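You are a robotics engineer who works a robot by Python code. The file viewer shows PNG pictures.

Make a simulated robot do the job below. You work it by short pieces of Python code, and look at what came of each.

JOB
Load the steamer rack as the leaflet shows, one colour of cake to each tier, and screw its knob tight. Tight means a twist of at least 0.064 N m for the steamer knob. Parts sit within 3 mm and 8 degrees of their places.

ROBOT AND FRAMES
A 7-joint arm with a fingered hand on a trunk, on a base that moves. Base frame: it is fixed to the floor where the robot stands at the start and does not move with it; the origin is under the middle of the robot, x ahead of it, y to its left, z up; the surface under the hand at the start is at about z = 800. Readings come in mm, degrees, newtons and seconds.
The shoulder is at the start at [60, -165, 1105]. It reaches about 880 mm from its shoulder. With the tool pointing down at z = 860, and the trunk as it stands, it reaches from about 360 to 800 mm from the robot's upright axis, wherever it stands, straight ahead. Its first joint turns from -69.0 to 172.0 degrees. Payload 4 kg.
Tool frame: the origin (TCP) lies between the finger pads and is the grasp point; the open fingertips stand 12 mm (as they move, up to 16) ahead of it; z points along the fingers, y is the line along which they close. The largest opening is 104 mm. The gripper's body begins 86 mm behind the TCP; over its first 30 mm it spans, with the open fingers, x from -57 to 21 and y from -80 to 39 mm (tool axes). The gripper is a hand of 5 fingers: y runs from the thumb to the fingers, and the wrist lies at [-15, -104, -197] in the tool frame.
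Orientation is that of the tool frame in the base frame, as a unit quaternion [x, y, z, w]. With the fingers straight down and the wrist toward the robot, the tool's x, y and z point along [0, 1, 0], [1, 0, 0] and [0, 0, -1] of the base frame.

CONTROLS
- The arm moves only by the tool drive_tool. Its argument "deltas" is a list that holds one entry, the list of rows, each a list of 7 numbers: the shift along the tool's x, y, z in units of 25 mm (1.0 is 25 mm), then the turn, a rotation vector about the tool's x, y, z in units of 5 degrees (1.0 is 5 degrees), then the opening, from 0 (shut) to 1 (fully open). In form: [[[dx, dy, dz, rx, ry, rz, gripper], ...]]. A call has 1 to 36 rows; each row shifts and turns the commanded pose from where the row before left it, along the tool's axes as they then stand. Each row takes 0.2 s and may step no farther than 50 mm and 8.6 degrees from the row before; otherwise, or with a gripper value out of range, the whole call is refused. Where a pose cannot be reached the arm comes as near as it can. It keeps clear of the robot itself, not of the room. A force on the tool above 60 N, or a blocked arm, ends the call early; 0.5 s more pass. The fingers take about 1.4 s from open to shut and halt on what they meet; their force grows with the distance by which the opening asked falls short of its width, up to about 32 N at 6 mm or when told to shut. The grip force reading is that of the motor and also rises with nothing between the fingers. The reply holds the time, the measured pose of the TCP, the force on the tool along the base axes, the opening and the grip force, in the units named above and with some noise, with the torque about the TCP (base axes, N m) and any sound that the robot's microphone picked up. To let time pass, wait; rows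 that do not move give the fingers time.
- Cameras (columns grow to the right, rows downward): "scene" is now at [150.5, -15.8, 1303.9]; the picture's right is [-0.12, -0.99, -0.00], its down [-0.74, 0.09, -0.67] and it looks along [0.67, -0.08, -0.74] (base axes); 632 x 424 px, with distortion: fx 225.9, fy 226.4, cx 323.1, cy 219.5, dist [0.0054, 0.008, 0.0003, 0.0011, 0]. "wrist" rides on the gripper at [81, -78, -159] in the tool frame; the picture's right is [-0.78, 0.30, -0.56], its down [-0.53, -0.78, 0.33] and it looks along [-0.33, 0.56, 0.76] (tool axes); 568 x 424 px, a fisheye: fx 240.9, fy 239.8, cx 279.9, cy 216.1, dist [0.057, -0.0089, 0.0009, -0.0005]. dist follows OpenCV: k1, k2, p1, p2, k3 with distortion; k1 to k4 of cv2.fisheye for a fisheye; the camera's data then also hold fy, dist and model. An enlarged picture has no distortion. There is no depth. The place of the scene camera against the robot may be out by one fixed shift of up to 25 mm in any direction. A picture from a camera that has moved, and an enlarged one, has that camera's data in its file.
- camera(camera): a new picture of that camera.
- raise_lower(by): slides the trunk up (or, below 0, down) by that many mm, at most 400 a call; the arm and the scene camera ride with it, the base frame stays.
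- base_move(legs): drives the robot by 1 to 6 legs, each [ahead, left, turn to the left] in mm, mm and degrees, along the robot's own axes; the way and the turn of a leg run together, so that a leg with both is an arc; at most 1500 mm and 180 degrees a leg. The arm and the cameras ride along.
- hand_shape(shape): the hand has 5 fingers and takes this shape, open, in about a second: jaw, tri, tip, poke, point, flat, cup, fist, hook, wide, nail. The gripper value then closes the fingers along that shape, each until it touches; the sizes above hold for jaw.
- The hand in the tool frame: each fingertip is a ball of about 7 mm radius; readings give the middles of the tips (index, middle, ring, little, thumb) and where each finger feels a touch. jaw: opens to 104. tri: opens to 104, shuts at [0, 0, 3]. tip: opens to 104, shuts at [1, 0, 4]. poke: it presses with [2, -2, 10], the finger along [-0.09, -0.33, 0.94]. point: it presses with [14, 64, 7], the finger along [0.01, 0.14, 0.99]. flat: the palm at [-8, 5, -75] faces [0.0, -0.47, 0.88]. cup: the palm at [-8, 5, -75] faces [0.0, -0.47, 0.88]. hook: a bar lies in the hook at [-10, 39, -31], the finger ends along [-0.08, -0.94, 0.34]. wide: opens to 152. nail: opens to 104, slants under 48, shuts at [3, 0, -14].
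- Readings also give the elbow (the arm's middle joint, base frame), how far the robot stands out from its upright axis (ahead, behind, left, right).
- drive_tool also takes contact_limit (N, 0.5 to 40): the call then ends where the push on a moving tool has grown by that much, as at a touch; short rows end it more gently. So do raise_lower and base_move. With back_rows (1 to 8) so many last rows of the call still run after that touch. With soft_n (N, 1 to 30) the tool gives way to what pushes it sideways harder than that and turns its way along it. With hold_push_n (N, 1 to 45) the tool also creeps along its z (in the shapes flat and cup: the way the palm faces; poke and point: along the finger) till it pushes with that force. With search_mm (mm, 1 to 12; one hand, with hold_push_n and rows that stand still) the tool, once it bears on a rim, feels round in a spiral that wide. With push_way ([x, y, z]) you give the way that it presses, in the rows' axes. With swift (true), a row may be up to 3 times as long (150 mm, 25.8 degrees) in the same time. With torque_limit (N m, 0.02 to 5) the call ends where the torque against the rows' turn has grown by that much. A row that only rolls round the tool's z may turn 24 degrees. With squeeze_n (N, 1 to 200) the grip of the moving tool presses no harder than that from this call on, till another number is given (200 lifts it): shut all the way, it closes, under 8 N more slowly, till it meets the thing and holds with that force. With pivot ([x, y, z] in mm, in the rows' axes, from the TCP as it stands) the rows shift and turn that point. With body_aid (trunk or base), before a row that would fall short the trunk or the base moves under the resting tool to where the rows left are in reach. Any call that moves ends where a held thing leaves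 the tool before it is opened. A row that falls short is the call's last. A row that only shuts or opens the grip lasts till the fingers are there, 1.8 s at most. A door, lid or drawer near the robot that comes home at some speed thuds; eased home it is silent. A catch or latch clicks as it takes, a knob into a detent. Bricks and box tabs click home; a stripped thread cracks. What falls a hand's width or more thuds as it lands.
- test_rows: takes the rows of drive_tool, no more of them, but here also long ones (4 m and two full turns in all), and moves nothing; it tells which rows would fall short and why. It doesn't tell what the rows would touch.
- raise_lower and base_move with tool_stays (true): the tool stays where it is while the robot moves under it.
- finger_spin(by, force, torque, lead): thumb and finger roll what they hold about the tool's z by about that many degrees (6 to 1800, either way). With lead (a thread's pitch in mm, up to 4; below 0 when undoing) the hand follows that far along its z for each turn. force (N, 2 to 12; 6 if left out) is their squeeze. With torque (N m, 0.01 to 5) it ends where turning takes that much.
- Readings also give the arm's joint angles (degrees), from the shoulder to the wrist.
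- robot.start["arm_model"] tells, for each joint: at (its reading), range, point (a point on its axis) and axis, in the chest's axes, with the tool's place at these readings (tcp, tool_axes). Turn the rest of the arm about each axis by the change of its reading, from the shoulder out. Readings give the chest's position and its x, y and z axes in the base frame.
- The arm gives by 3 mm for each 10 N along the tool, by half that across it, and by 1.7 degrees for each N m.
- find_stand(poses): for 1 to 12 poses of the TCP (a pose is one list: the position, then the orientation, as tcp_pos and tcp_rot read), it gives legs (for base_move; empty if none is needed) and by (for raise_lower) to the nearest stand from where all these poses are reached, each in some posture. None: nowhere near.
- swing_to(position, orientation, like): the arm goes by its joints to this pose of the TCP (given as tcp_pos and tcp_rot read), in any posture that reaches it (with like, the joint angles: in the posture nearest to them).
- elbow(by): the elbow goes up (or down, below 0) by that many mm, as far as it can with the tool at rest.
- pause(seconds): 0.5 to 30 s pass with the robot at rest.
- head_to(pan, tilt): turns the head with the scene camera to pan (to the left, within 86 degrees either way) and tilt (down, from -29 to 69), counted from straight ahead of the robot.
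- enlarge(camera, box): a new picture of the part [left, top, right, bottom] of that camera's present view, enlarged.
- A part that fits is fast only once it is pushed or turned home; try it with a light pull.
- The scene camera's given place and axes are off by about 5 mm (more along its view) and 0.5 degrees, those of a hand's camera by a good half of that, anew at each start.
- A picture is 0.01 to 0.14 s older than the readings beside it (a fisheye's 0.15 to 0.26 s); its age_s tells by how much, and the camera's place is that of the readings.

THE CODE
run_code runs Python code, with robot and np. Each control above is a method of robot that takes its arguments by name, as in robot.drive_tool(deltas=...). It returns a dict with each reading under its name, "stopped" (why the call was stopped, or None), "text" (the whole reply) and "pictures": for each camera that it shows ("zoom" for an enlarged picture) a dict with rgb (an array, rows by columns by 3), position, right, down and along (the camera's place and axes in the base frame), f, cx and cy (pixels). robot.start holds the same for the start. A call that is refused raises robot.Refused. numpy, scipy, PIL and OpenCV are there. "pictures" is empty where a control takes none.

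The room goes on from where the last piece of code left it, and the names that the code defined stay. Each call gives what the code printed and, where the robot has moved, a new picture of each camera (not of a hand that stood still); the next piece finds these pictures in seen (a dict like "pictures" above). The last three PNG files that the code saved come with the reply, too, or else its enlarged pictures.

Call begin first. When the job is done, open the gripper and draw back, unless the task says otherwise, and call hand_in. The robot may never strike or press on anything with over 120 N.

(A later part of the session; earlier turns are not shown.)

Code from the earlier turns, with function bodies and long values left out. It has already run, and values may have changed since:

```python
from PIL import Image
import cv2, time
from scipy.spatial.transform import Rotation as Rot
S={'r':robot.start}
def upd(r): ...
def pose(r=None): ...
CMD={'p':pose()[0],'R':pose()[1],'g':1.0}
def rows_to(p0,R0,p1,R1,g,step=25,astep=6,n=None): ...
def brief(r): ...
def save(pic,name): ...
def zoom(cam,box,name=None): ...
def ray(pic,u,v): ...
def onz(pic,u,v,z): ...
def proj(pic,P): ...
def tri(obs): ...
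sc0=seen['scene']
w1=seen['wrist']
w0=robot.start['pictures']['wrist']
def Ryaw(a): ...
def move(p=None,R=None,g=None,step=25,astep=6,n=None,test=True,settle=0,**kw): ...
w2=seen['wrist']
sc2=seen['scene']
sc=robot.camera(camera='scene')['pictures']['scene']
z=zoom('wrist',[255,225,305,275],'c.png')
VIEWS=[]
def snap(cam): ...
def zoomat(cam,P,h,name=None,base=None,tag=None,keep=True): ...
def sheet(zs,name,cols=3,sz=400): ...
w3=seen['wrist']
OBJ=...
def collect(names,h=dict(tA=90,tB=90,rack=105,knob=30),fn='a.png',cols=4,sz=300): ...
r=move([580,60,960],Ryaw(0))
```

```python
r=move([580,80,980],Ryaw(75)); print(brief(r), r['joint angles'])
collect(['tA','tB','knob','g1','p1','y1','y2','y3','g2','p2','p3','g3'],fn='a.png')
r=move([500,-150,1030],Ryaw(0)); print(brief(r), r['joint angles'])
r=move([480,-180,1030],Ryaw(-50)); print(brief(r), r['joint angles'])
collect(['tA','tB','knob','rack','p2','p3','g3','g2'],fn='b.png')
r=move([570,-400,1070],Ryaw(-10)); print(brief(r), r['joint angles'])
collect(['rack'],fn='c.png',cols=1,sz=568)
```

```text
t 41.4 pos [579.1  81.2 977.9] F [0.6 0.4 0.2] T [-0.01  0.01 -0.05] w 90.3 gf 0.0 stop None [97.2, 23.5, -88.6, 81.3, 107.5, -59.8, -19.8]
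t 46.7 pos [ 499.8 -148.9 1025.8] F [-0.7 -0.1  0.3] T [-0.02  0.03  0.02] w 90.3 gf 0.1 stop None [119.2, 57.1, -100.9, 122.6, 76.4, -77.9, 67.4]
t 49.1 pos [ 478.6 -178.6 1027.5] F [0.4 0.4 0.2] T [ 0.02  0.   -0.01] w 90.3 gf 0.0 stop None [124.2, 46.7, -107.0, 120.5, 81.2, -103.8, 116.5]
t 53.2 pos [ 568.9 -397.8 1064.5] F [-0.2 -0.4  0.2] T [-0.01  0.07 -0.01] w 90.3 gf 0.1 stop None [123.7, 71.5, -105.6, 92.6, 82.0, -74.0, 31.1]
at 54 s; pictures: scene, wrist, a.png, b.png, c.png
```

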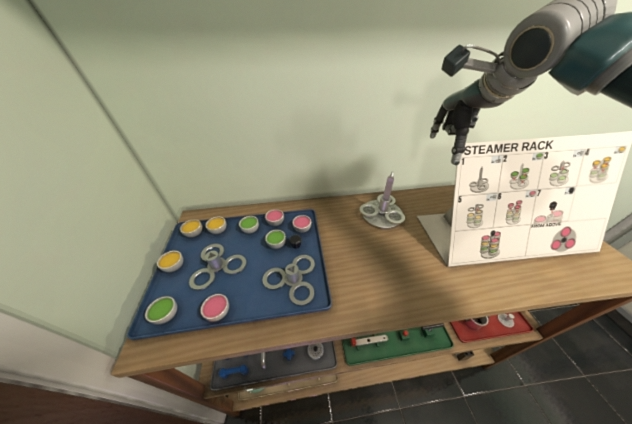

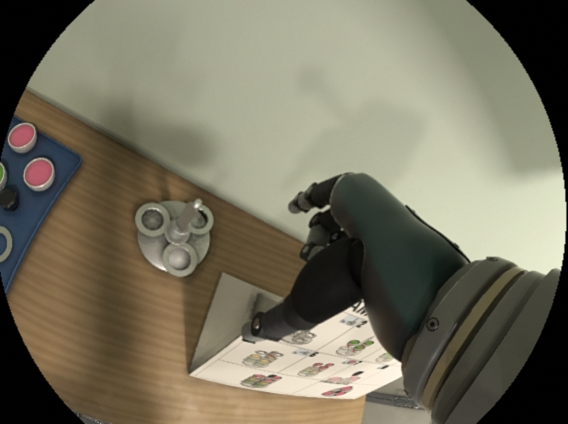

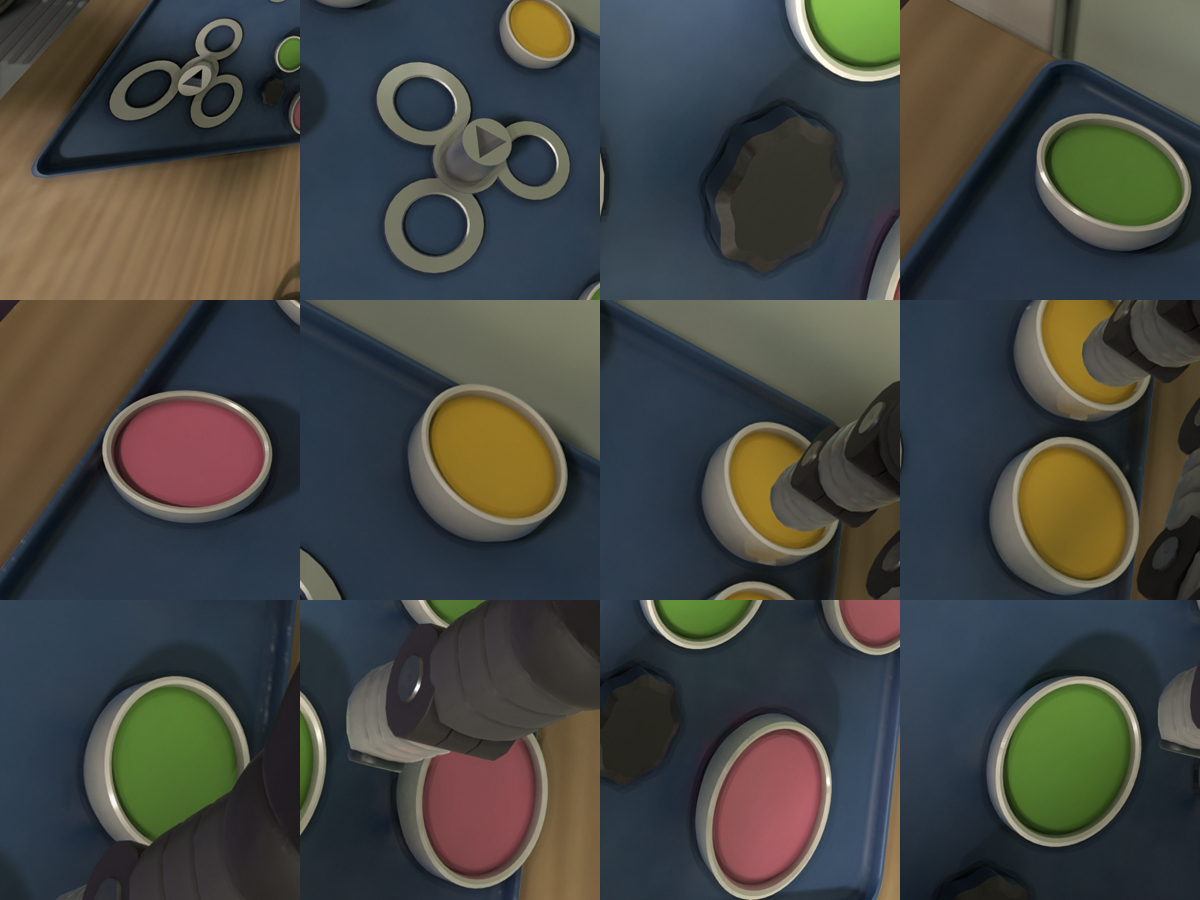

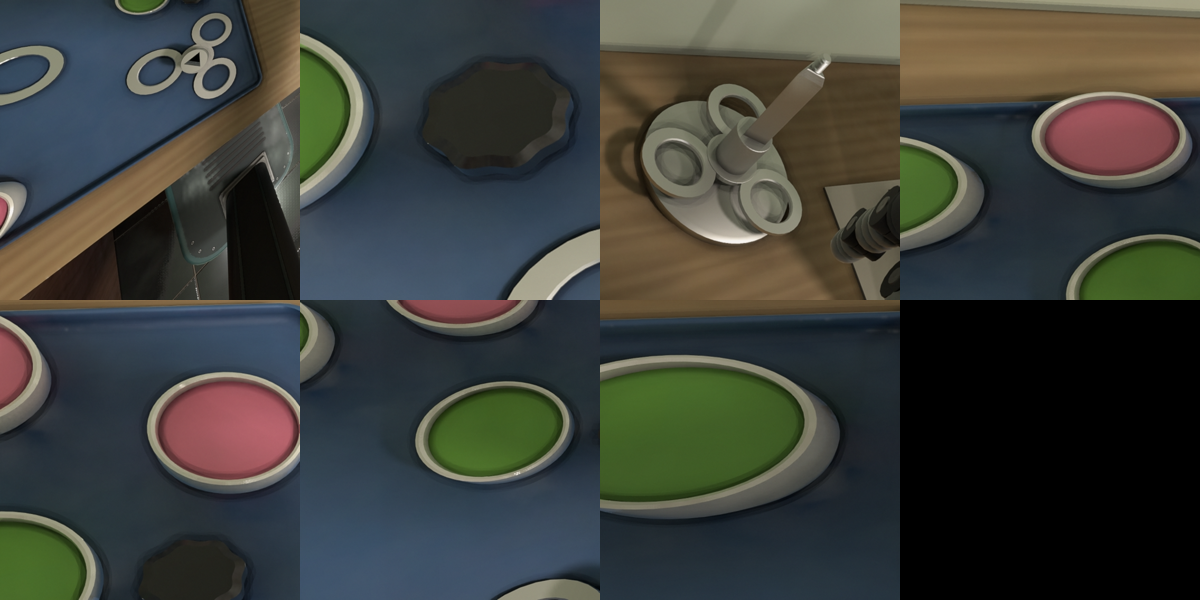

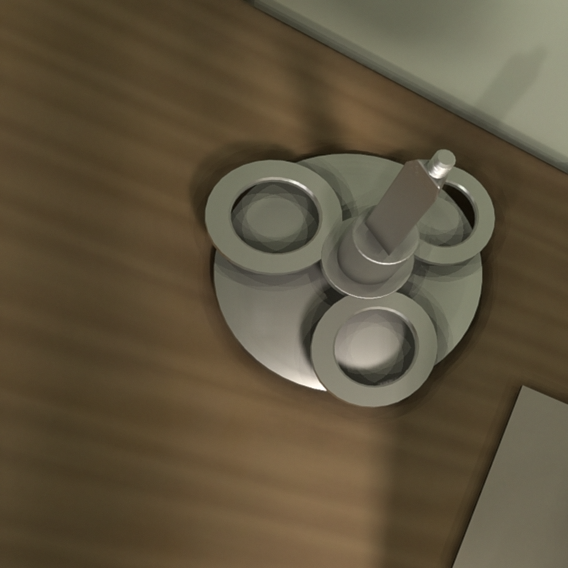

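```python
from scipy.optimize import least_squares
from scipy import ndimage as ndi
def cakemask(rgb,col):
    hsv=cv2.cvtColor(cv2.GaussianBlur(rgb,(0,0),1.2),cv2.COLOR_RGB2HSV).astype(float)
    H,Sa,V=hsv[...,0]*2,hsv[...,1]/255,hsv[...,2]
    if col=='g': m=(H>75)&(H<135)&(Sa>0.40)
    if col=='y': m=(H>34)&(H<58)&(Sa>0.60)
    if col=='p': m=((H>330)|(H<8))&(Sa>0.30)
    return m&(V>30)
def cakecontour(z,P,col):
    m=cakemask(z['rgb'],col); m=ndi.binary_opening(m,iterations=2); m=ndi.binary_fill_holes(m)
    lab,n=ndi.label(m)
    best=None
    for i in range(1,n+1):
        mm=lab==i
        if mm.sum()<800: continue
        c=ndi.center_of_mass(mm); Q=onz(z,c[1],c[0],P[2]); d=np.linalg.norm(Q-P)
        if d<35 and (best is None or d<best[0]): best=(d,mm)
    if best is None: return None
    cs=cv2.findContours(best[1].astype(np.uint8),cv2.RETR_EXTERNAL,cv2.CHAIN_APPROX_NONE)[0]
    c=max(cs,key=len)[:,0,:].astype(float)
    Hh,W=m.shape
    c=c[(c[:,0]>2)&(c[:,0]<W-3)&(c[:,1]>2)&(c[:,1]<Hh-3)]
    return c[np.linspace(0,len(c)-1,50).astype(int)]
CAL={'w':np.zeros(6)}
def camcorr(z,w=None):
    # corrected position & axes of a wrist picture
    w=CAL['w'] if w is None else w
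    R=z['tcp'][1]
    M=np.array([z['right'],z['down'],z['along']],float)
    dR=Rot.from_rotvec(R.apply(np.radians(w[3:])))
    return np.array(z['position'])+R.apply(w[:3]), dR.apply(M)
def backz(z,uv,zz,o,M):
    d=np.c_[(uv[:,0]-z['cx'])/z['f'],(uv[:,1]-z['cy'])/z['f'],np.ones(len(uv))]@M
    return o+d*((zz-o[2])/d[:,2])[:,None]
CUPS=['g1','g2','g3','y1','y2','y3','p1','p2','p3']
obs=[]
for i,z in enumerate(VIEWS):
    if z['tag'] in CUPS:
        c=cakecontour(z,np.array(OBJ[z['tag']],float),z['tag'][0])
        if c is not None: obs.append((i,z['tag'],c))
print(len(obs))
def res(x,per=False):
    w=x[:6]; zr,d,ri,rc=x[6:10]; out=[]
    for i,n,c in obs:
        z=VIEWS[i]; o,M=camcorr(z,w); k=CUPS.index(n); C=x[10+2*k:12+2*k]
        a=np.linalg.norm(backz(z,c,zr,o,M)[:,:2]-C,axis=1)-ri
        b=np.linalg.norm(backz(z,c,zr-d,o,M)[:,:2]-C,axis=1)-rc
        out.append(np.maximum(a,b))
    if per: return out
    return np.concatenate(out+[w[:3]/3*0.5,w[3:]/0.3*0.5])
x0=np.r_[np.zeros(6),828,3,23,23,np.array([OBJ[n][:2] for n in CUPS],float).ravel()]
s=least_squares(res,x0,loss='soft_l1',f_scale=1); s=least_squares(res,s.x,loss='cauchy',f_scale=0.4)
print(s.x[:10]); print({n:s.x[10+2*k:12+2*k] for k,n in enumerate(CUPS)})
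for (i,n,c),o in zip(obs,res(s.x,True)): print(i,n,VIEWS[i]['tcp'][0],round(np.median(np.abs(o)),2))
```

```text
32
[  -0.89    1.13 -208.11    0.14    0.22   -0.44 1042.58    4.28   24.34   24.23]
{'g1': array([442.5 , 251.83]), 'g2': array([664.15,  76.22]), 'g3': array([591.34,   3.21]), 'y1': array([572.72, 266.53]), 'y2': array([683.08, 237.93]), 'y3': array([681.37, 169.83]), 'p1': array([424.6 , 142.44]), 'p2': array([678.99,   0.93]), 'p3': array([635.33, -75.99])}
4 g1 [450.3 -97.6 997.6] 0.5
5 p1 [450.3 -97.6 997.6] 0.58
6 y1 [450.3 -97.6 997.6] 0.1
7 y2 [450.3 -97.6 997.6] 0.17
8 y3 [450.3 -97.6 997.6] 0.18
12 p1 [528.5 -88.5 969.2] 0.29
13 y1 [528.5 -88.5 969.2] 0.41
14 y2 [528.5 -88.5 969.2] 0.48
15 y3 [528.5 -88.5 969.2] 0.48
16 g2 [528.5 -88.5 969.2] 0.52
17 p2 [528.5 -88.5 969.2] 0.14
18 p3 [528.5 -88.5 969.2] 0.15
19 g3 [528.5 -88.5 969.2] 0.41
22 g1 [580.9  62.2 955.1] 0.28
23 p1 [580.9  62.2 955.1] 0.21
24 y1 [580.9  62.2 955.1] 0.28
25 y2 [580.9  62.2 955.1] 0.26
26 y3 [580.9  62.2 955.1] 0.18
27 g2 [580.9  62.2 955.1] 0.54
31 g1 [578.8  81.1 978.1] 0.33
32 p1 [578.8  81.1 978.1] 0.35
33 y1 [578.8  81.1 978.1] 0.36
34 y2 [578.8  81.1 978.1] 0.3
35 y3 [578.8  81.1 978.1] 0.1
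36 g2 [578.8  81.1 978.1] 0.09
37 p2 [578.8  81.1 978.1] 0.2
38 p3 [578.8  81.1 978.1] 0.15
39 g3 [578.8  81.1 978.1] 0.09
43 p2 [ 478.7 -178.5 1027.1] 0.13
44 p3 [ 478.7 -178.5 1027.1] 0.21
45 g3 [ 478.7 -178.5 1027.1] 0.19
46 g2 [ 478.7 -178.5 1027.1] 0.12
at 54 s; pictures: none, as the robot has not moved
```

```python
xs=s.x.copy(); xs[6]+=xs[2]; xs[2]=0
def res2(y):
    x=y.copy(); x[2]=0; return np.r_[res(x),y[2]]
s=least_squares(res2,xs,loss='cauchy',f_scale=0.4); print(s.x[:10])
CAL['w']=s.x[:6].copy(); CAL['w'][2]=0
CUP={n:s.x[10+2*k:12+2*k].copy() for k,n in enumerate(CUPS)}; ZRIM=s.x[6]; print(CUP)
def cz(z):
    if z.get('corr'): return z
    z=dict(z)
    if z['cam']=='wrist':
        o,M=camcorr(z); z['position']=o; z['right'],z['down'],z['along']=M
    z['corr']=True
    return z
for i,z in enumerate(VIEWS):
    if z['tag'] in('tA','tB','rack','knob'): print(i,z['tag'],z['tcp'][0],round(z['f']))
sheet([VIEWS[i] for i in (0,9)],'a.png',2,568)
sheet([VIEWS[i] for i in (20,1)],'b.png',2,568)
sheet([VIEWS[i] for i in (21,29)],'c.png',2,568)
```

```text
[  0.05   1.1    0.     0.08   0.13  -0.19 834.33   4.09  24.29  24.21]
{'g1': array([443.84, 252.56]), 'g2': array([665.13,  76.19]), 'g3': array([591.97,   3.5 ]), 'y1': array([574.11, 266.83]), 'y2': array([684.49, 237.95]), 'y3': array([682.58, 169.77]), 'p1': array([425.41, 143.21]), 'p2': array([679.79,   0.79]), 'p3': array([635.78, -76.04])}
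0 tA [450.3 -97.6 997.6] 1100
1 tB [450.3 -97.6 997.6] 1370
2 rack [450.3 -97.6 997.6] 757
3 knob [450.3 -97.6 997.6] 2119
9 tA [528.5 -88.5 969.2] 560
10 tB [528.5 -88.5 969.2] 251
11 knob [528.5 -88.5 969.2] 2119
20 tA [580.9  62.2 955.1] 733
21 tB [580.9  62.2 955.1] 544
28 tA [578.8  81.1 978.1] 298
29 tB [578.8  81.1 978.1] 997
30 knob [578.8  81.1 978.1] 1691
40 tA [ 478.7 -178.5 1027.1] 294
41 knob [ 478.7 -178.5 1027.1] 1722
42 rack [ 478.7 -178.5 1027.1] 1092
47 rack [ 569.3 -397.8 1064.6] 750
at 54 s; pictures: a.png, b.png, c.png
```

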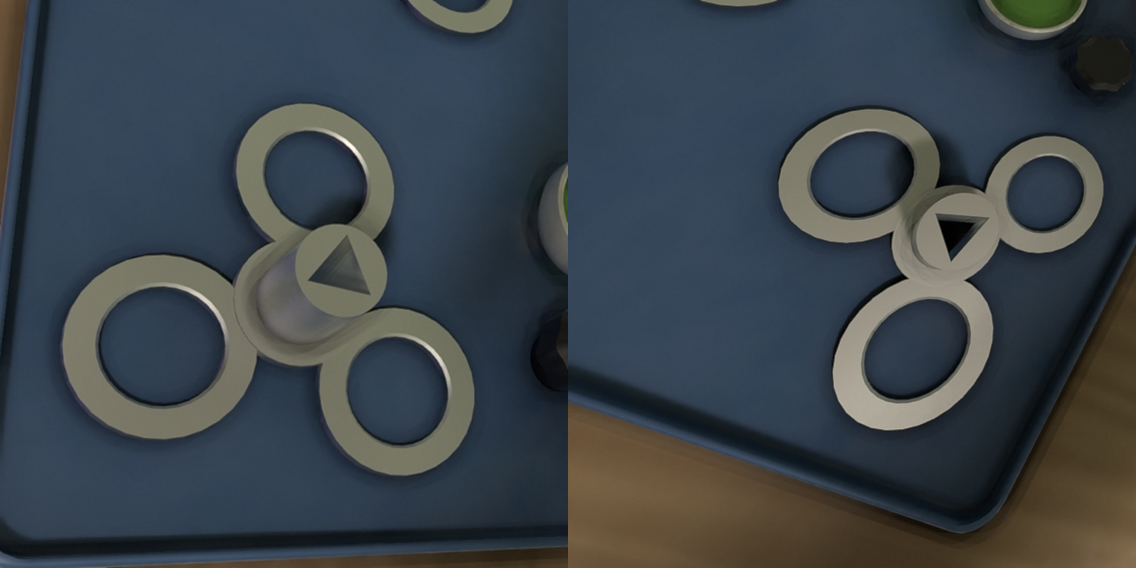

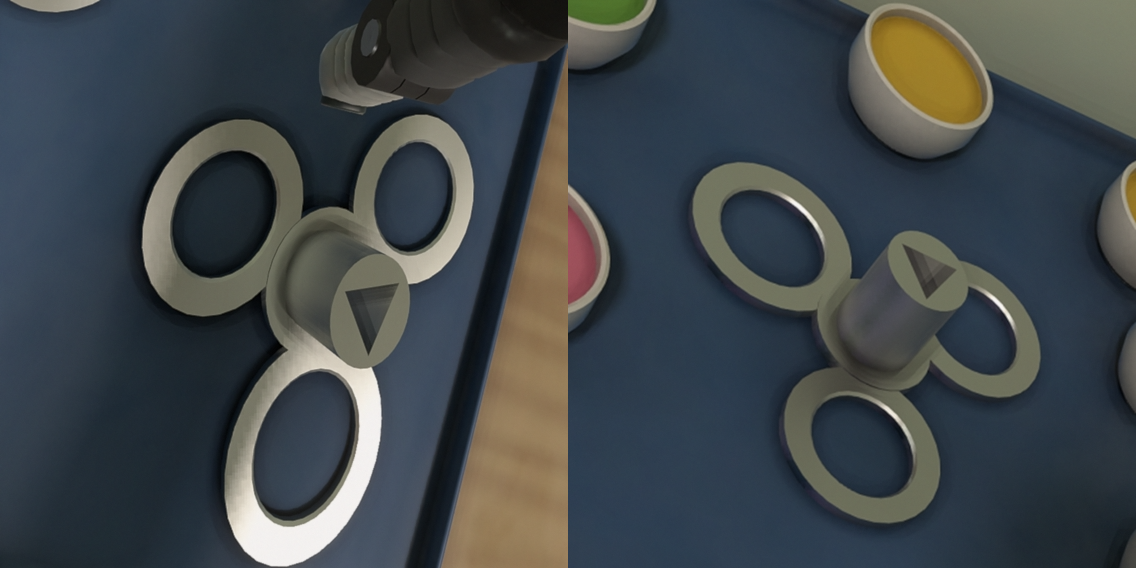

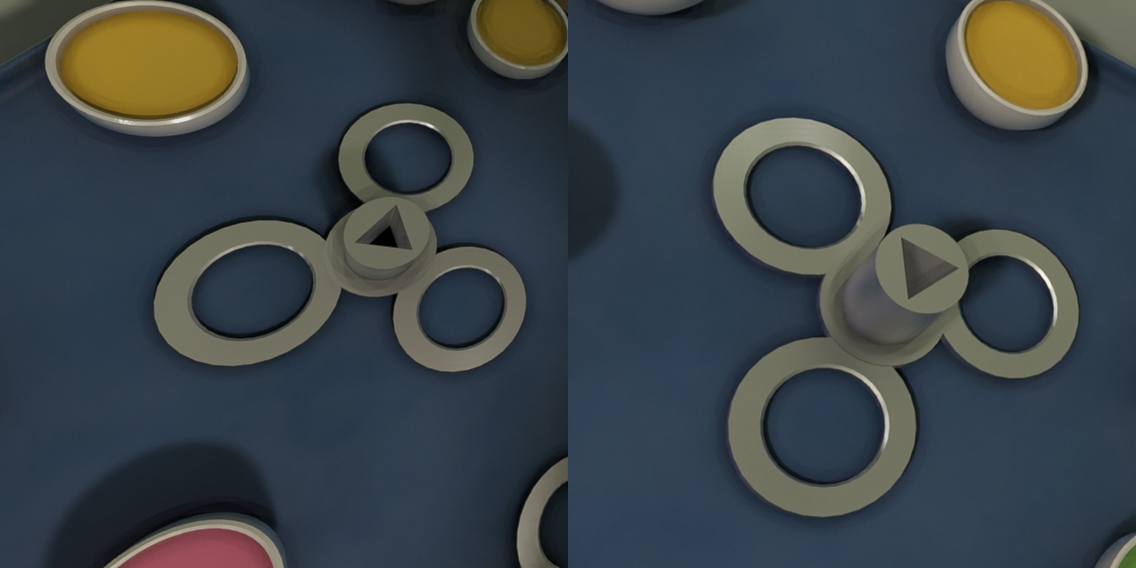

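```python
V=lambda i:cz(VIEWS[i])
A=[tri([(V(0),347,236),(V(9),936-568,213),(V(20),345,291)]),tri([(V(0),309,279),(V(9),951-568,261),(V(20),369,354)]),tri([(V(0),370,294),(V(9),989-568,217),(V(20),399,283)])]
B=[tri([(V(1),902-568,244),(V(21),355,245),(V(29),901-568,237)]),tri([(V(1),956-568,269),(V(21),396,206),(V(29),959-568,268)]),tri([(V(1),926-568,298),(V(21),412,250),(V(29),908-568,300)])]
for T in (A,B):
    for t in T: print(t)
    P=np.array([t[0] for t in T]); c=P.mean(0); print('c',c,np.linalg.norm((P-c)[:,:2],axis=1),np.degrees(np.arctan2(P[:,1]-c[1],P[:,0]-c[0])))
def circ(C,r,t): return np.c_[C[0]+r*np.cos(t),C[1]+r*np.sin(t),np.full(len(t),C[2])]
def edges(z,C,r,t,rng=2.0,pol=0,minq=2.0):
    # image points of the strongest edge near the circle; pol>0: brighter inside
    g=cv2.GaussianBlur(z['rgb'].astype(np.float32),(0,0),0.8)
    L=g[...,0]*0.5+g[...,1]*0.5
    out=[];ss=np.linspace(-rng,rng,41)
    for a in t:
        Q=np.c_[C[0]+(r+ss)*np.cos(a),C[1]+(r+ss)*np.sin(a),np.full(len(ss),C[2])]
        q=proj(z,Q)
        if q.min()<1 or q[:,0].max()>L.shape[1]-2 or q[:,1].max()>L.shape[0]-2: continue
        pr=ndi.map_coordinates(L,[q[:,1],q[:,0]],order=1); d=-np.gradient(pr)/max(1e-6,np.linalg.norm(q[1]-q[0]))
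        d=np.abs(d) if pol==0 else d*pol
        k=np.argmax(d)
        if 0<k<len(ss)-1 and d[k]>minq: out.append(q[k])
    return np.array(out).reshape(-1,2)
def farside(z,C,n=30,half=80,near=False):
    a=np.arctan2(C[1]-z['position'][1],C[0]-z['position'][0])+(np.pi if near else 0)
    return a+np.radians(np.linspace(-half,half,n))
def bk(z,uv,zz): return backz(z,uv,zz,np.array(z['position']),np.array([z['right'],z['down'],z['along']]))
def draw(z,curves,pts=None):
    im=z['rgb'].copy()
    for c in curves:
        q=proj(z,c)
        cv2.polylines(im,[np.round(q*16).astype(np.int32)],False,(255,0,0),1,cv2.LINE_AA,4)
    if pts is not None:
        for p in pts: cv2.circle(im,(int(round(p[0])),int(round(p[1]))),1,(0,255,0),-1)
    return im
print(tri([(V(0),315,178),(V(9),860-568,174),(V(20),224,212)]),tri([(V(0),163,345),(V(9),915-568,349),(V(20),304,447)]),tri([(V(0),398,389),(V(9),1045-568,193),(V(20),414,197)]))
print(onz(V(0),163,255,808),onz(V(0),163,284,808),onz(V(0),163,345,808))
print(onz(V(0),341,224,847),onz(V(0),341,316,847))
```

```text
(array([474.58, -16.95, 846.84]), [0.8, 1.4, 0.6])
(array([461.19, -31.87, 847.8 ]), [1.0, 1.4, 0.5])
(array([480.93, -35.89, 847.57]), [1.0, 1.5, 0.5])
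c [472.23 -28.24 847.4 ] [11.53 11.63 11.58] [  78.24 -161.79  -41.38]
(array([542.97, 167.52, 848.68]), [0.2, 0.3, 0.5])
(array([563.17, 164.25, 848.3 ]), [0.2, 0.3, 0.4])
(array([550.16, 148.92, 847.95]), [0.4, 0.0, 0.4])
c [552.1  160.23 848.31] [11.69 11.78 11.48] [141.39  19.96 -99.72]
(array([480.54,  17.65, 807.9 ]), [0.6, 0.8, 0.1]) (array([427.78, -42.39, 808.48]), [0.3, 0.9, 0.9]) (array([505.78, -58.14, 808.72]), [0.4, 1.1, 0.7])
[428.19 -12.82 808.  ] [428.13 -22.4  808.  ] [428.   -42.02 808.  ]
[472.36 -12.43 847.  ] [470.54 -42.16 847.  ]
at 54 s; pictures: none, as the robot has not moved
```

```python
r=move([625,-350,1060],Ryaw(-35)); print(brief(r), r['joint angles'])
z1=collect(['rack'],h=dict(rack=85),fn='c.png',cols=1,sz=568)[0]
print(len(VIEWS)-1)
z2=zoomat('wrist',[625,-330,950],25,tag='post')
sheet([z1,z2],'c.png',2,568)
sheet([VIEWS[2],VIEWS[42]],'a.png',2,568)
```

```text
t 57.5 pos [ 624.4 -349.7 1055.6] F [-0.5  0.4 -0.1] T [ 0.    0.01 -0.01] w 90.3 gf 0.0 stop None [121.8, 55.7, -110.1, 86.8, 73.5, -80.9, 64.9]
48
at 59 s; pictures: scene, wrist, c.png, a.png
```

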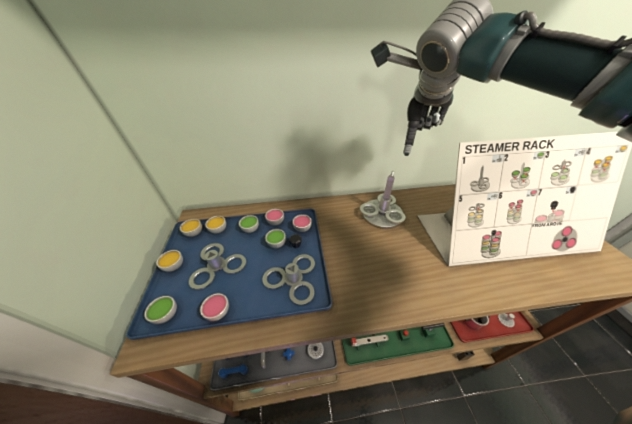

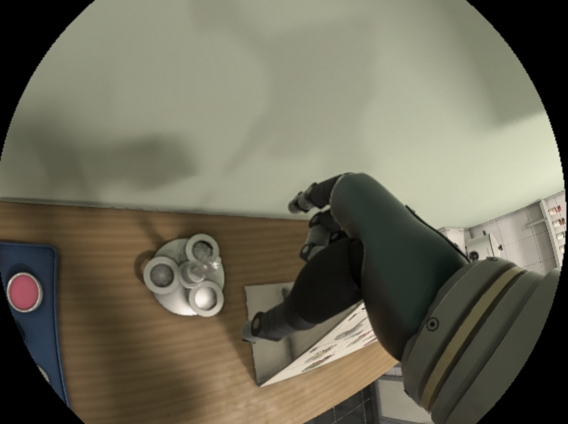

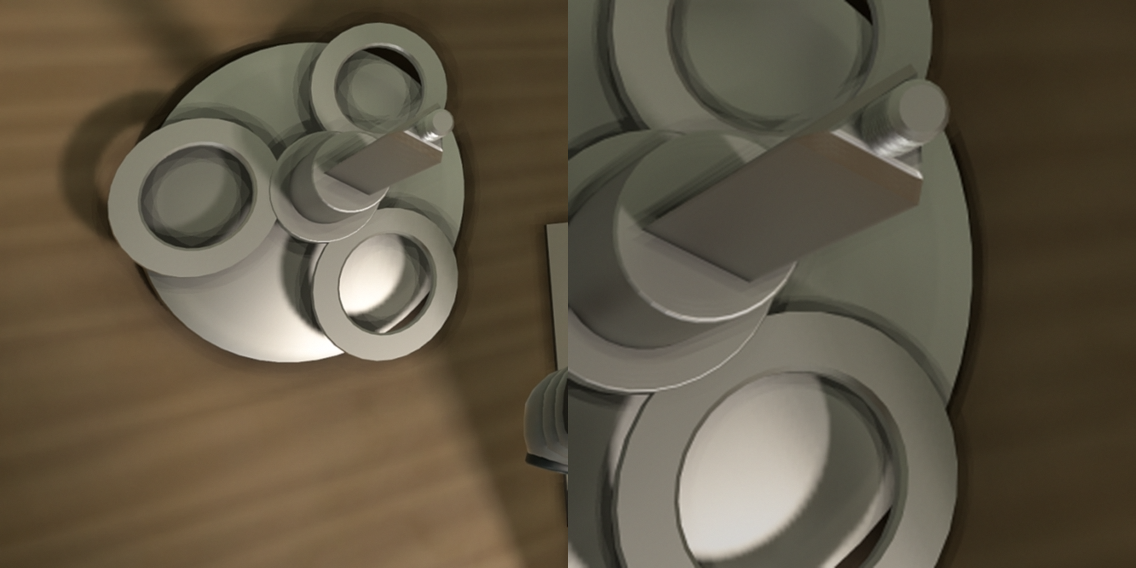

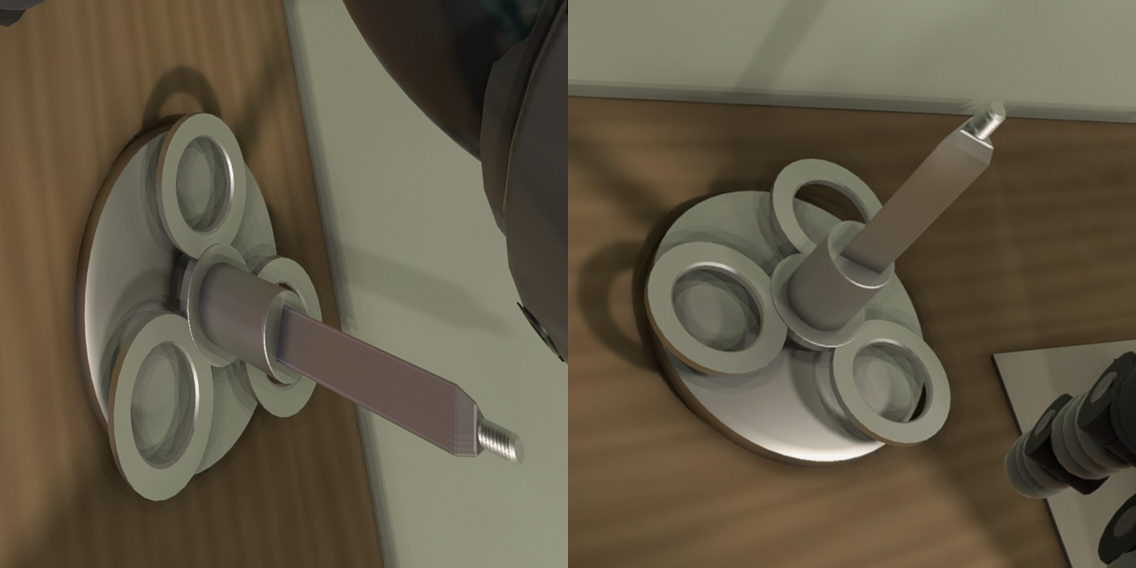

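```python
print('ringL',tri([(V(48),196,195),(V(47),275,215),(V(42),716-568,305),(V(2),204,184)]))
print('ringF',tri([(V(48),386,283),(V(47),374,346),(V(42),891-568,381),(V(2),163,403)]))
print('ringB',tri([(V(48),379,86),(V(47),440,214)]))
print('tip',tri([(V(48),441,123),(V(49),923-568,108),(V(47),443,159),(V(42),995-568,110),(V(2),517,448)]))
print('post foot L',tri([(V(48),326,174),(V(49),643-568,229),(V(42),840-568,255),(V(2),284,305)]))
print('post foot F',tri([(V(48),368,194),(V(49),751-568,281),(V(42),882-568,274),(V(2),278,358)]))
print('post shoulder L',tri([(V(48),405,129),(V(49),833-568,130),(V(42),961-568,129),(V(2),477,405)]))
print('post shoulder F',tri([(V(48),442,150),(V(49),921-568,177),(V(42),992-568,149),(V(2),476,456)]))
print('taper F',tri([(V(49),920-568,203),(V(42),989-568,165),(V(2),455,455)]))
print('taper L',tri([(V(42),948-568,138),(V(2),456,384)]))
def wp(pic,r=None):
    z=dict(pic); z['cam']='wrist'; z['tcp']=pose(r); return cz(z)
w4=wp(seen['wrist'])
for u,v in [(20,205),(150,210),(280,219)]: print('back edge',onz(w4,u,v,800))
print('stand',onz(w4,244,286,800),onz(w4,259,386,800))
for u,v in [(582-568,97),(1130-568,122)]: print('back edge',onz(V(42),u,v,800))
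print('leaf top left',tri([(w2,198,158),(sc2,494,133)]), tri([(sc2,494,133),(seen['scene'],460,142)]))
print('corner',tri([(w1,207,120),(w0,109,65),(w3,325,132)]), onz(w1,76,271,800), onz(w3,160,74,800))
for i in (7,14,25,33,31): 
    pass
sheet([VIEWS[i] for i in (25,31)],'a.png',2,568)
```

```text
ringL (array([ 649.73, -289.01,  827.38]), [1.1, 0.9, 0.6, 0.2])
ringF (array([ 603.73, -354.59,  827.61]), [0.8, 0.8, 0.1, 0.2])
ringB (array([ 684.85, -362.08,  822.99]), [0.4, 0.4])
tip (array([ 645.25, -335.24,  960.14]), [0.5, 0.7, 0.9, 0.4, 1.3])
post foot L (array([ 645.46, -324.32,  868.03]), [0.7, 0.2, 0.2, 0.9])
post foot F (array([ 635.28, -338.88,  868.64]), [0.5, 0.8, 0.8, 1.2])
post shoulder L (array([ 645.59, -327.67,  949.41]), [0.5, 0.6, 0.3, 0.8])
post shoulder F (array([ 638.09, -338.22,  949.03]), [0.4, 0.5, 0.5, 0.8])
taper F (array([ 635.3 , -339.49,  943.22]), [0.7, 0.4, 1.0])
taper L (array([ 644.1 , -322.87,  945.28]), [1.2, 1.2])
back edge [775.92 -48.15 800.  ]
back edge [ 766.51 -280.63  800.  ]
back edge [ 746.11 -555.49  800.  ]
stand [ 614.28 -439.11  800.  ] [ 421.04 -426.2   800.  ]
back edge [ 764.83 -284.8   800.  ]
back edge [ 743.   -635.34  800.  ]
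leaf top left (array([ 575.81, -444.68, 1058.09]), [1.0, 1.0]) (array([ 499.55, -368.23, 1102.41]), [1.1, 1.1])
corner (array([797.58, 293.61, 806.17]), [2.7, 1.5, 4.1]) [351.21 320.85 800.  ] [348.58 321.47 800.  ]
at 59 s; pictures: a.png
```

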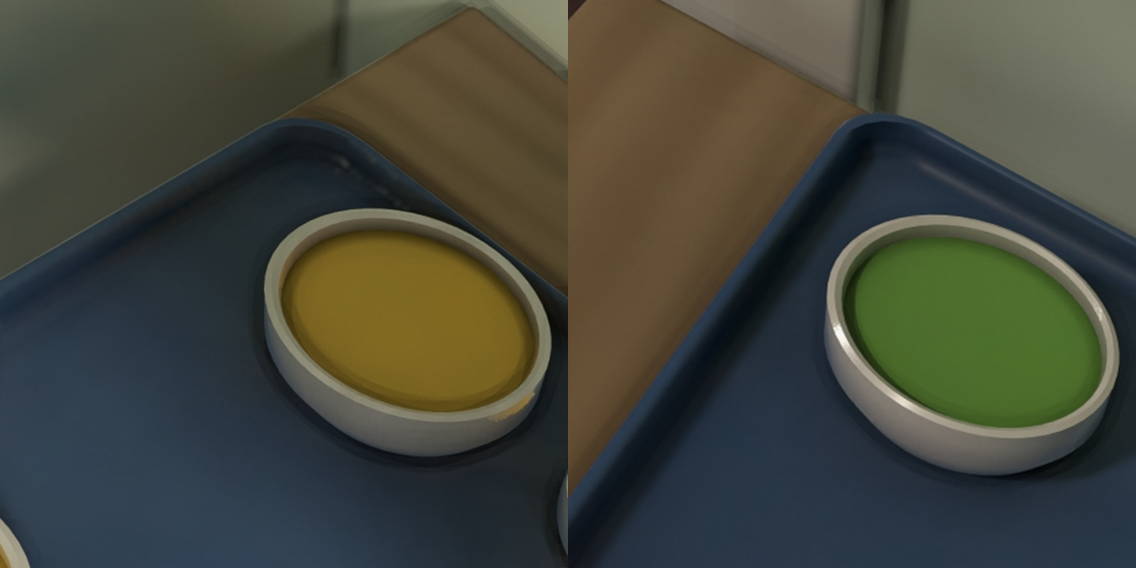

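```python
def tier_curves(c,ang,zr,zh,D=46.5,Ro=29,Ri=19.5,Rh=15):
    t=np.linspace(0,2*np.pi,60); cs=[]
    for k in range(3):
        a=np.radians(ang+120*k); C=[c[0]+D*np.cos(a),c[1]+D*np.sin(a),zr]; cs+= [circ(C,Ro,t),circ(C,Ri,t)]
    cs.append(circ([c[0],c[1],zh],Rh,t)); cs.append(circ([c[0],c[1],zh],11.6,np.radians(ang+120*np.arange(4))))
    return cs
def fit_tier(zs,x0,its=3,free=None,verbose=True):
    # x: cx,cy,ang,zr,D,Ro,Ri
    x=np.array(x0,float)
    for it in range(its):
        ob=[]
        for z in zs:
            for k in range(3):
                a=np.radians(x[2]+120*k); C=[x[0]+x[4]*np.cos(a),x[1]+x[4]*np.sin(a),x[3]]
                t=farside(z,C,30,85); t=t[np.cos(t-a)>-0.6]
                e=edges(z,C,x[5],t,rng=2.0 if it==0 else 1.2)
                if len(e): ob.append((z,k,5,e))
                e=edges(z,C,x[6],farside(z,C,30,85,near=True),rng=2.0 if it==0 else 1.2)
                if len(e): ob.append((z,k,6,e))
        fr=list(range(7)) if free is None else free
        def f(y):
            xx=x.copy(); xx[fr]=y; o=[]
            for z,k,j,e in ob:
                a=np.radians(xx[2]+120*k); C=np.array([xx[0]+xx[4]*np.cos(a),xx[1]+xx[4]*np.sin(a)])
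                o.append(np.linalg.norm(bk(z,e,xx[3])[:,:2]-C,axis=1)-xx[j])
            return np.concatenate(o)
        s=least_squares(f,x[fr],loss='cauchy',f_scale=0.3); x[fr]=s.x
    if verbose: print(x,'n',len(s.fun),'med',np.median(np.abs(s.fun)).round(2))
    return x
xA=fit_tier([V(0),V(9),V(20)],[471.5,-27.6,78.5,808.3,46.5,29,19.5])
xB=fit_tier([V(1),V(21),V(29)],[552.1,160.2,20.5,808.3,46.5,29,19.5])
xR=fit_tier([V(2),V(42),V(47),V(48)],[645.7,-335.2,85,827.5,46.5,29,19.5])
for i in (2,42,47,48): fit_tier([V(i)],xR,free=[0,1,2])
sheet([draw(V(i),tier_curves(xR[:2],xR[2],xR[3],868.3,*xR[4:])) for i in (42,48)],'a.png',2,568)
sheet([draw(V(0),tier_curves(xA[:2],xA[2],xA[3],847.8,*xA[4:])),draw(V(29),tier_curves(xB[:2],xB[2],xB[3],848.3,*xB[4:]))],'b.png',2,568)
```

```text
[471.55 -27.52  78.58 808.92  45.78  29.16  19.24] n 395 med 0.2
[552.55 160.81  19.45 809.06  45.91  29.02  19.25] n 468 med 0.23
[ 645.01 -334.62   85.4   828.78   45.94   29.16   19.41] n 481 med 0.25
[ 645.05 -334.19   85.43  828.78   45.94   29.16   19.41] n 130 med 0.2
[ 645.02 -334.73   85.36  828.78   45.94   29.16   19.41] n 137 med 0.16
[ 646.14 -336.3    85.41  828.78   45.94   29.16   19.41] n 139 med 0.2
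[ 644.85 -334.71   85.46  828.78   45.94   29.16   19.41] n 151 med 0.21
at 59 s; pictures: a.png, b.png
```

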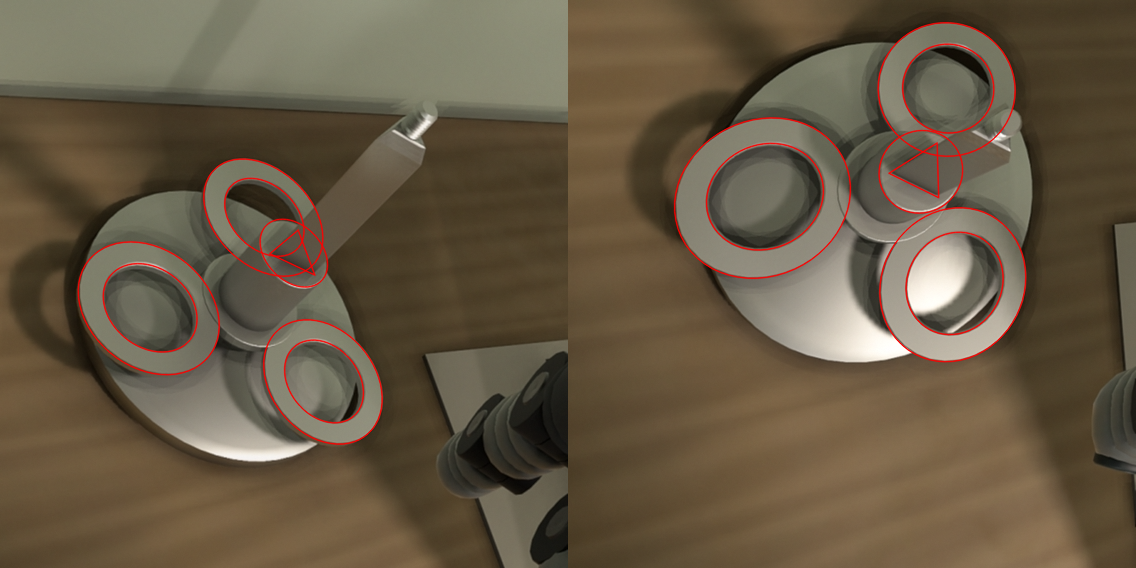

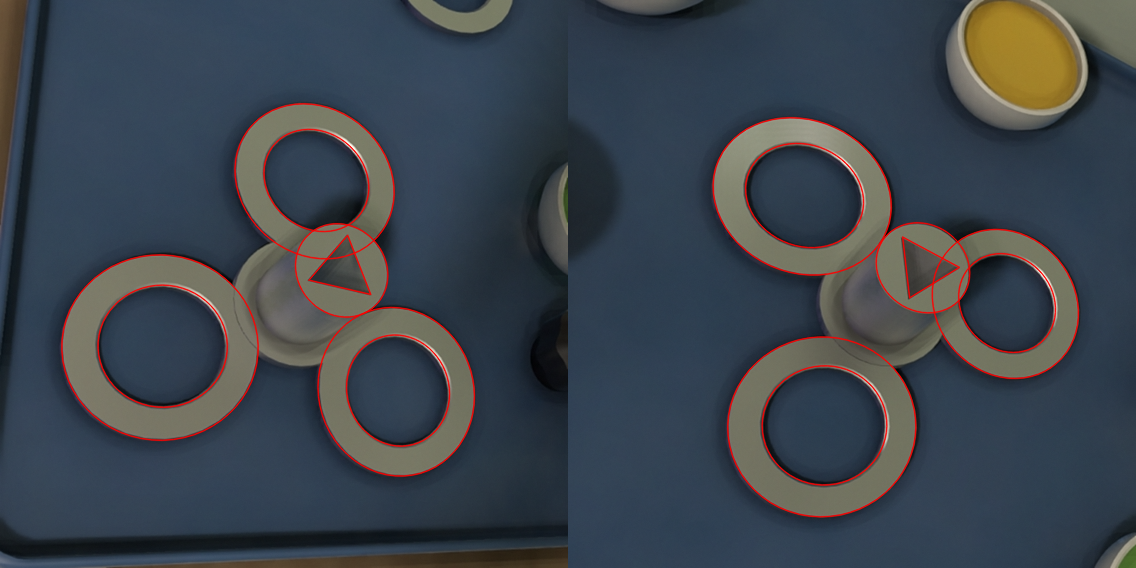

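```python
bs=snap('scene'); sob=[]
for n in CUPS:
    P=np.r_[CUP[n],ZRIM]
    z=zoomat('scene',P,60,base=bs,tag=n,keep=False)
    # rough offset from earlier comparison
    c=cakecontour(z,P,n[0]); sob.append((z,n,c)); print(n,None if c is None else bk(z,c,ZRIM-2).mean(0)-P)
zr=zoomat('scene',[645,-335,880],110,base=bs,tag='rack',keep=False); save(zr,'a.png')
zl=zoom('scene',[410,125,530,275],'b.png')
```

```text
g1 [-14.6   19.02  -2.  ]
g2 [-12.95  15.63  -2.  ]
g3 [-13.67  14.94  -2.  ]
y1 [-12.77  19.12  -2.  ]
y2 [-11.7   18.27  -2.  ]
y3 [-12.25  17.07  -2.  ]
p1 [-14.91  16.61  -2.  ]
p2 [-13.69  15.31  -2.  ]
p3 [-14.07  14.33  -2.  ]
at 62 s; pictures: a.png, b.png
```

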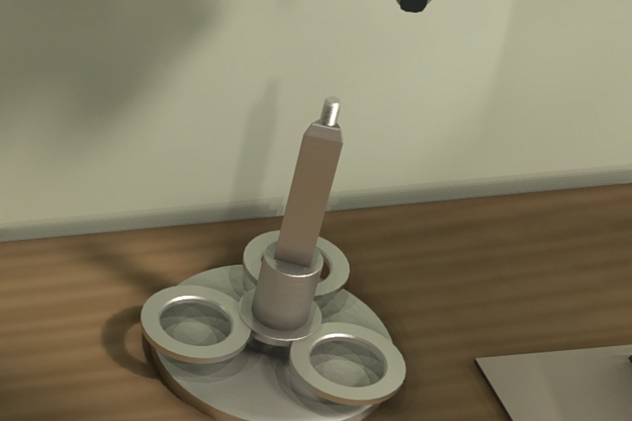

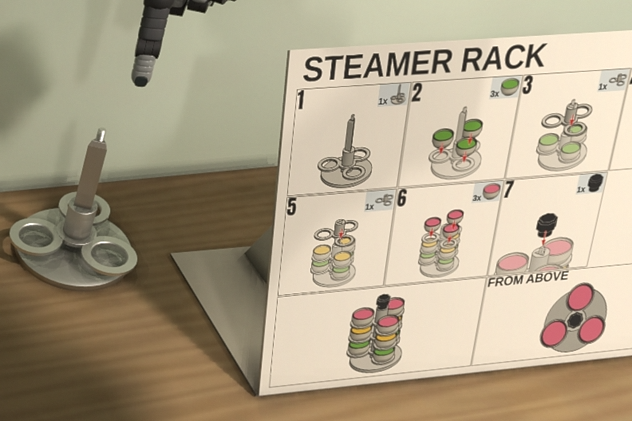

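```python
def scorr(z,w=None):
    w=CAL['s'] if w is None else w
    M=np.array([z['right'],z['down'],z['along']],float)
    dR=Rot.from_rotvec(M.T@np.radians(w[3:]))
    z=dict(z); z['position']=np.array(z['position'])+w[:3]; z['right'],z['down'],z['along']=dR.apply(M); z['corr']=True
    return z
pts=[((332,101),[645.0,-334.9,960.1]),((195,319),[645+46*np.cos(np.radians(85.4)),-334.7+46*np.sin(np.radians(85.4)),828.5]),((348,359),[645+46*np.cos(np.radians(205.4)),-334.7+46*np.sin(np.radians(205.4)),828.5])]
def fs(w):
    out=[]
    for z,n,c in sob:
        zz=scorr(z,w)
        a=np.linalg.norm(bk(zz,c,ZRIM)[:,:2]-CUP[n],axis=1)-24.29
        b=np.linalg.norm(bk(zz,c,ZRIM-4.09)[:,:2]-CUP[n],axis=1)-24.21
        out.append(np.maximum(a,b)*0.4)
    zz=scorr(zr,w)
    for uv,P in pts: out.append((proj(zz,P)[0]-uv)*0.45*2)
    return np.concatenate(out+[w[3:]/0.5*0.3])
s=least_squares(fs,[13,-16,0,0,0,0],loss='soft_l1',f_scale=0.4); CAL['s']=s.x; print(s.x,np.median(np.abs(s.fun)),s.fun[-9:])
def cz(z):
    if z.get('corr'): return z
    if z['cam']=='scene': return scorr(z)
    z=dict(z); o,M=camcorr(z); z['position']=o; z['right'],z['down'],z['along']=M; z['corr']=True
    return z
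zl_=scorr(zl)
print('leaf TL',tri([(w2,198,158),(zl_,289,50)]),'BL',onz(zl_,259,394,800),'stand',onz(zl_,169,253,800))
print('leaf TR',tri([(w2,366,158),(scorr(sc),538,130)]))
# vertical corner line of the room
def vline(obs):
    A=[];b=[]
    for pic,u,v in obs:
        o,d=ray(pic,u,v); n=np.array([-d[1],d[0]]);n/=np.linalg.norm(n);A.append(n);b.append(n@o[:2])
    x=np.linalg.lstsq(np.array(A),np.array(b),rcond=None)[0]; return x,np.array(A)@x-b
print('room corner',vline([(w0,106,30),(w1,240,35),(w3,440,50),(scorr(sc0),128,75),(V(25),340,40)]))
print('door frame edge',vline([(V(31),885-568,50),(V(4),45*568/300,20*568/300)]))
zk=zoomat('scene',[585,-35,820],45,base=bs,tag='knob',keep=False)
zc=zoomat('scene',[682,170,820],50,base=bs,tag='knob',keep=False)
sheet([zk,VIEWS[3]],'a.png',2,600)
sheet([VIEWS[11],VIEWS[30]],'b.png',2,568)
sheet([VIEWS[4],VIEWS[7]],'c.png',2,568)
```

```text
[ 15.74 -10.74  -7.55   0.39   0.28  -0.11] 0.06639528909906574 [ 1.    0.95  0.12  2.38 -1.    2.09  0.24  0.17 -0.07]
leaf TL (array([ 574.28, -439.94, 1064.25]), [1.4, 1.4]) BL [ 427.07 -428.94  800.  ] stand [ 618.08 -442.03  800.  ]
leaf TR (array([ 487.67, -543.2 , 1160.42]), [49.8, 49.8])
room corner (array([836.39, 342.19]), array([-10.76,   7.08,  25.1 , -12.51,  -8.53]))
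door frame edge (array([393.47, 362.32]), array([ 0., -0.]))
at 64 s; pictures: a.png, b.png, c.png
```

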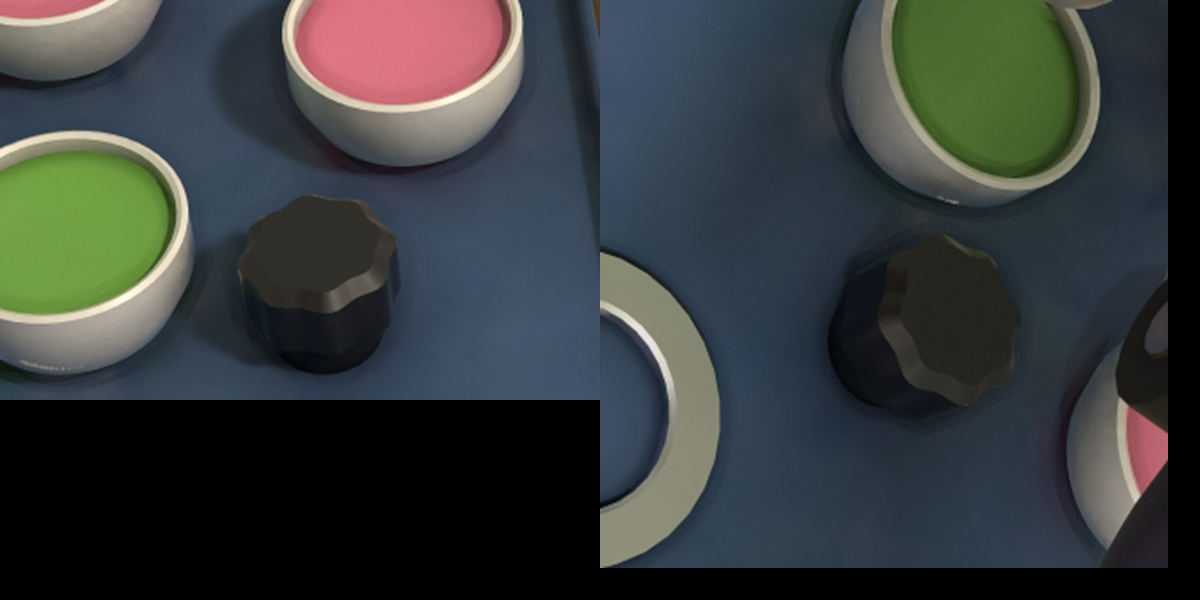

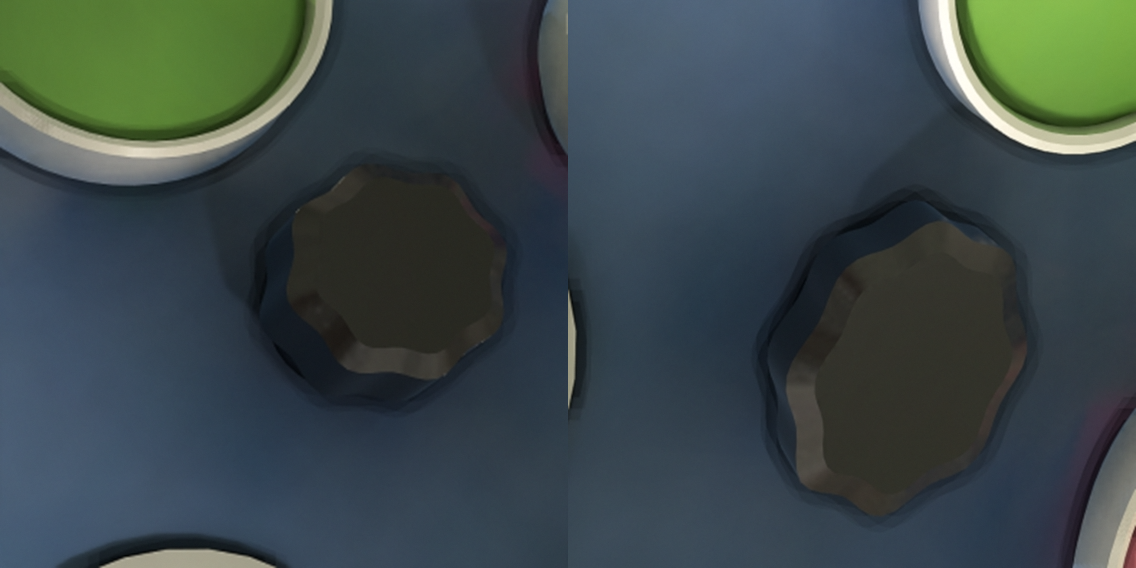

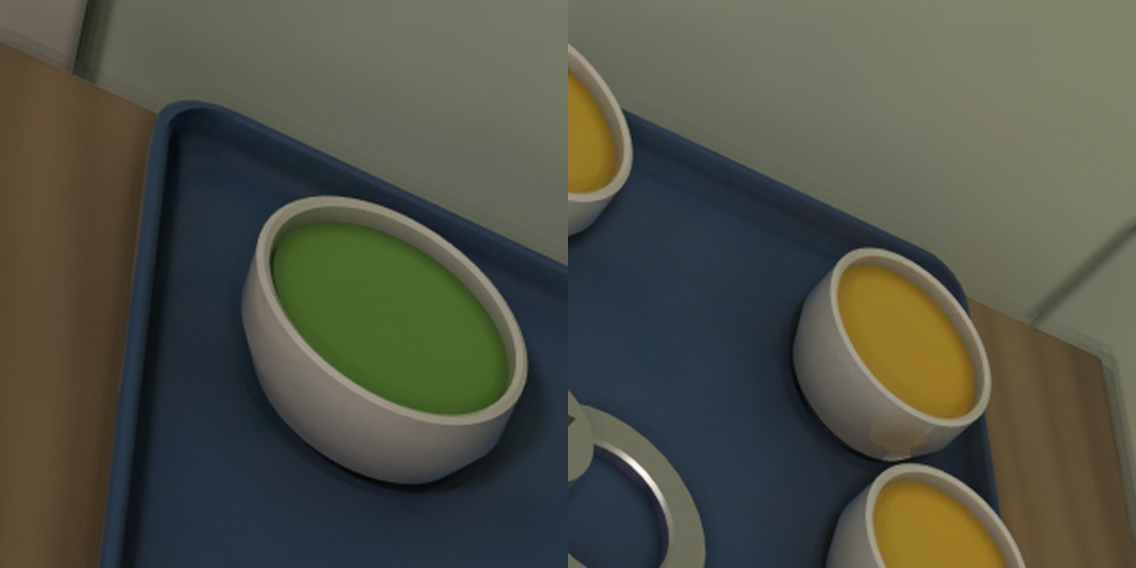

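```python
def whitemask(z):
    im=cv2.GaussianBlur(z['rgb'],(0,0),1).astype(float)
    return (im[...,0]>im[...,2]*0.78)&(im[...,0]>38)
t=np.linspace(0,2*np.pi,90)
prof={}
for i,n in [(4,'g1'),(5,'p1'),(6,'y1'),(33,'y1'),(16,'g2'),(31,'g1')]:
    z=V(i); m=ndi.binary_fill_holes(ndi.binary_closing(whitemask(z),iterations=2)); rr=[]
    for zz in np.arange(834,800,-2):
        best=0
        for r_ in np.arange(5,30,0.25):
            q=np.round(proj(z,circ([*CUP[n],zz],r_,t))).astype(int).clip(0,567)
            if m[q[:,1],q[:,0]].mean()>0.97: best=r_
        rr.append(best)
    print(i,np.array(rr))
print(np.arange(834,800,-2))
zk_=scorr(zk); k=632/600
print(tri([(zk_,318*k,245*k),(V(3),953-600,312),(V(11),398,261),(V(30),915-568,368)]))
sheet([draw(V(i),[circ([*CUP[n],zz],r_,t) for zz,r_ in [(834.3,26.5),(824,26),(814,21.5),(805,13)]]) for i,n in [(4,'g1'),(6,'y1')]],'a.png',2,568)
```

```text
4 [27.   27.   26.75 26.75 26.5  26.5  26.   25.75 25.25 24.25 23.25 22.   20.5  18.25 16.25 14.   12.  ]
5 [26.75 26.75 26.75 26.5  26.25 26.   25.75 25.5  25.   24.25 23.25 22.25 21.   19.5  18.   16.5  15.  ]
6 [26.75 27.   26.75 26.75 26.5  26.25 26.   25.75 25.   24.25 23.   22.   20.5  18.   15.5  13.   10.5 ]
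33 [27.   27.   27.   26.75 26.5  26.5  26.25 26.   25.25 24.5  23.25 22.25 21.   19.75 18.5  17.   15.5 ]
16 [25.75 25.75 25.75 25.5  25.5  25.25 25.   24.75 24.25 23.25 22.25 21.5  20.25 19.25 18.   16.75 15.5 ]
31 [26.75 27.   27.   26.75 26.75 26.75 26.5  26.25 25.5  24.5  23.5  22.5  21.25 20.   18.75 17.5  16.25]
[834 832 830 828 826 824 822 820 818 816 814 812 810 808 806 804 802]
(array([574.44, -48.19, 834.17]), [0.8, 1.5, 1.1, 0.3])
at 64 s; pictures: a.png
```

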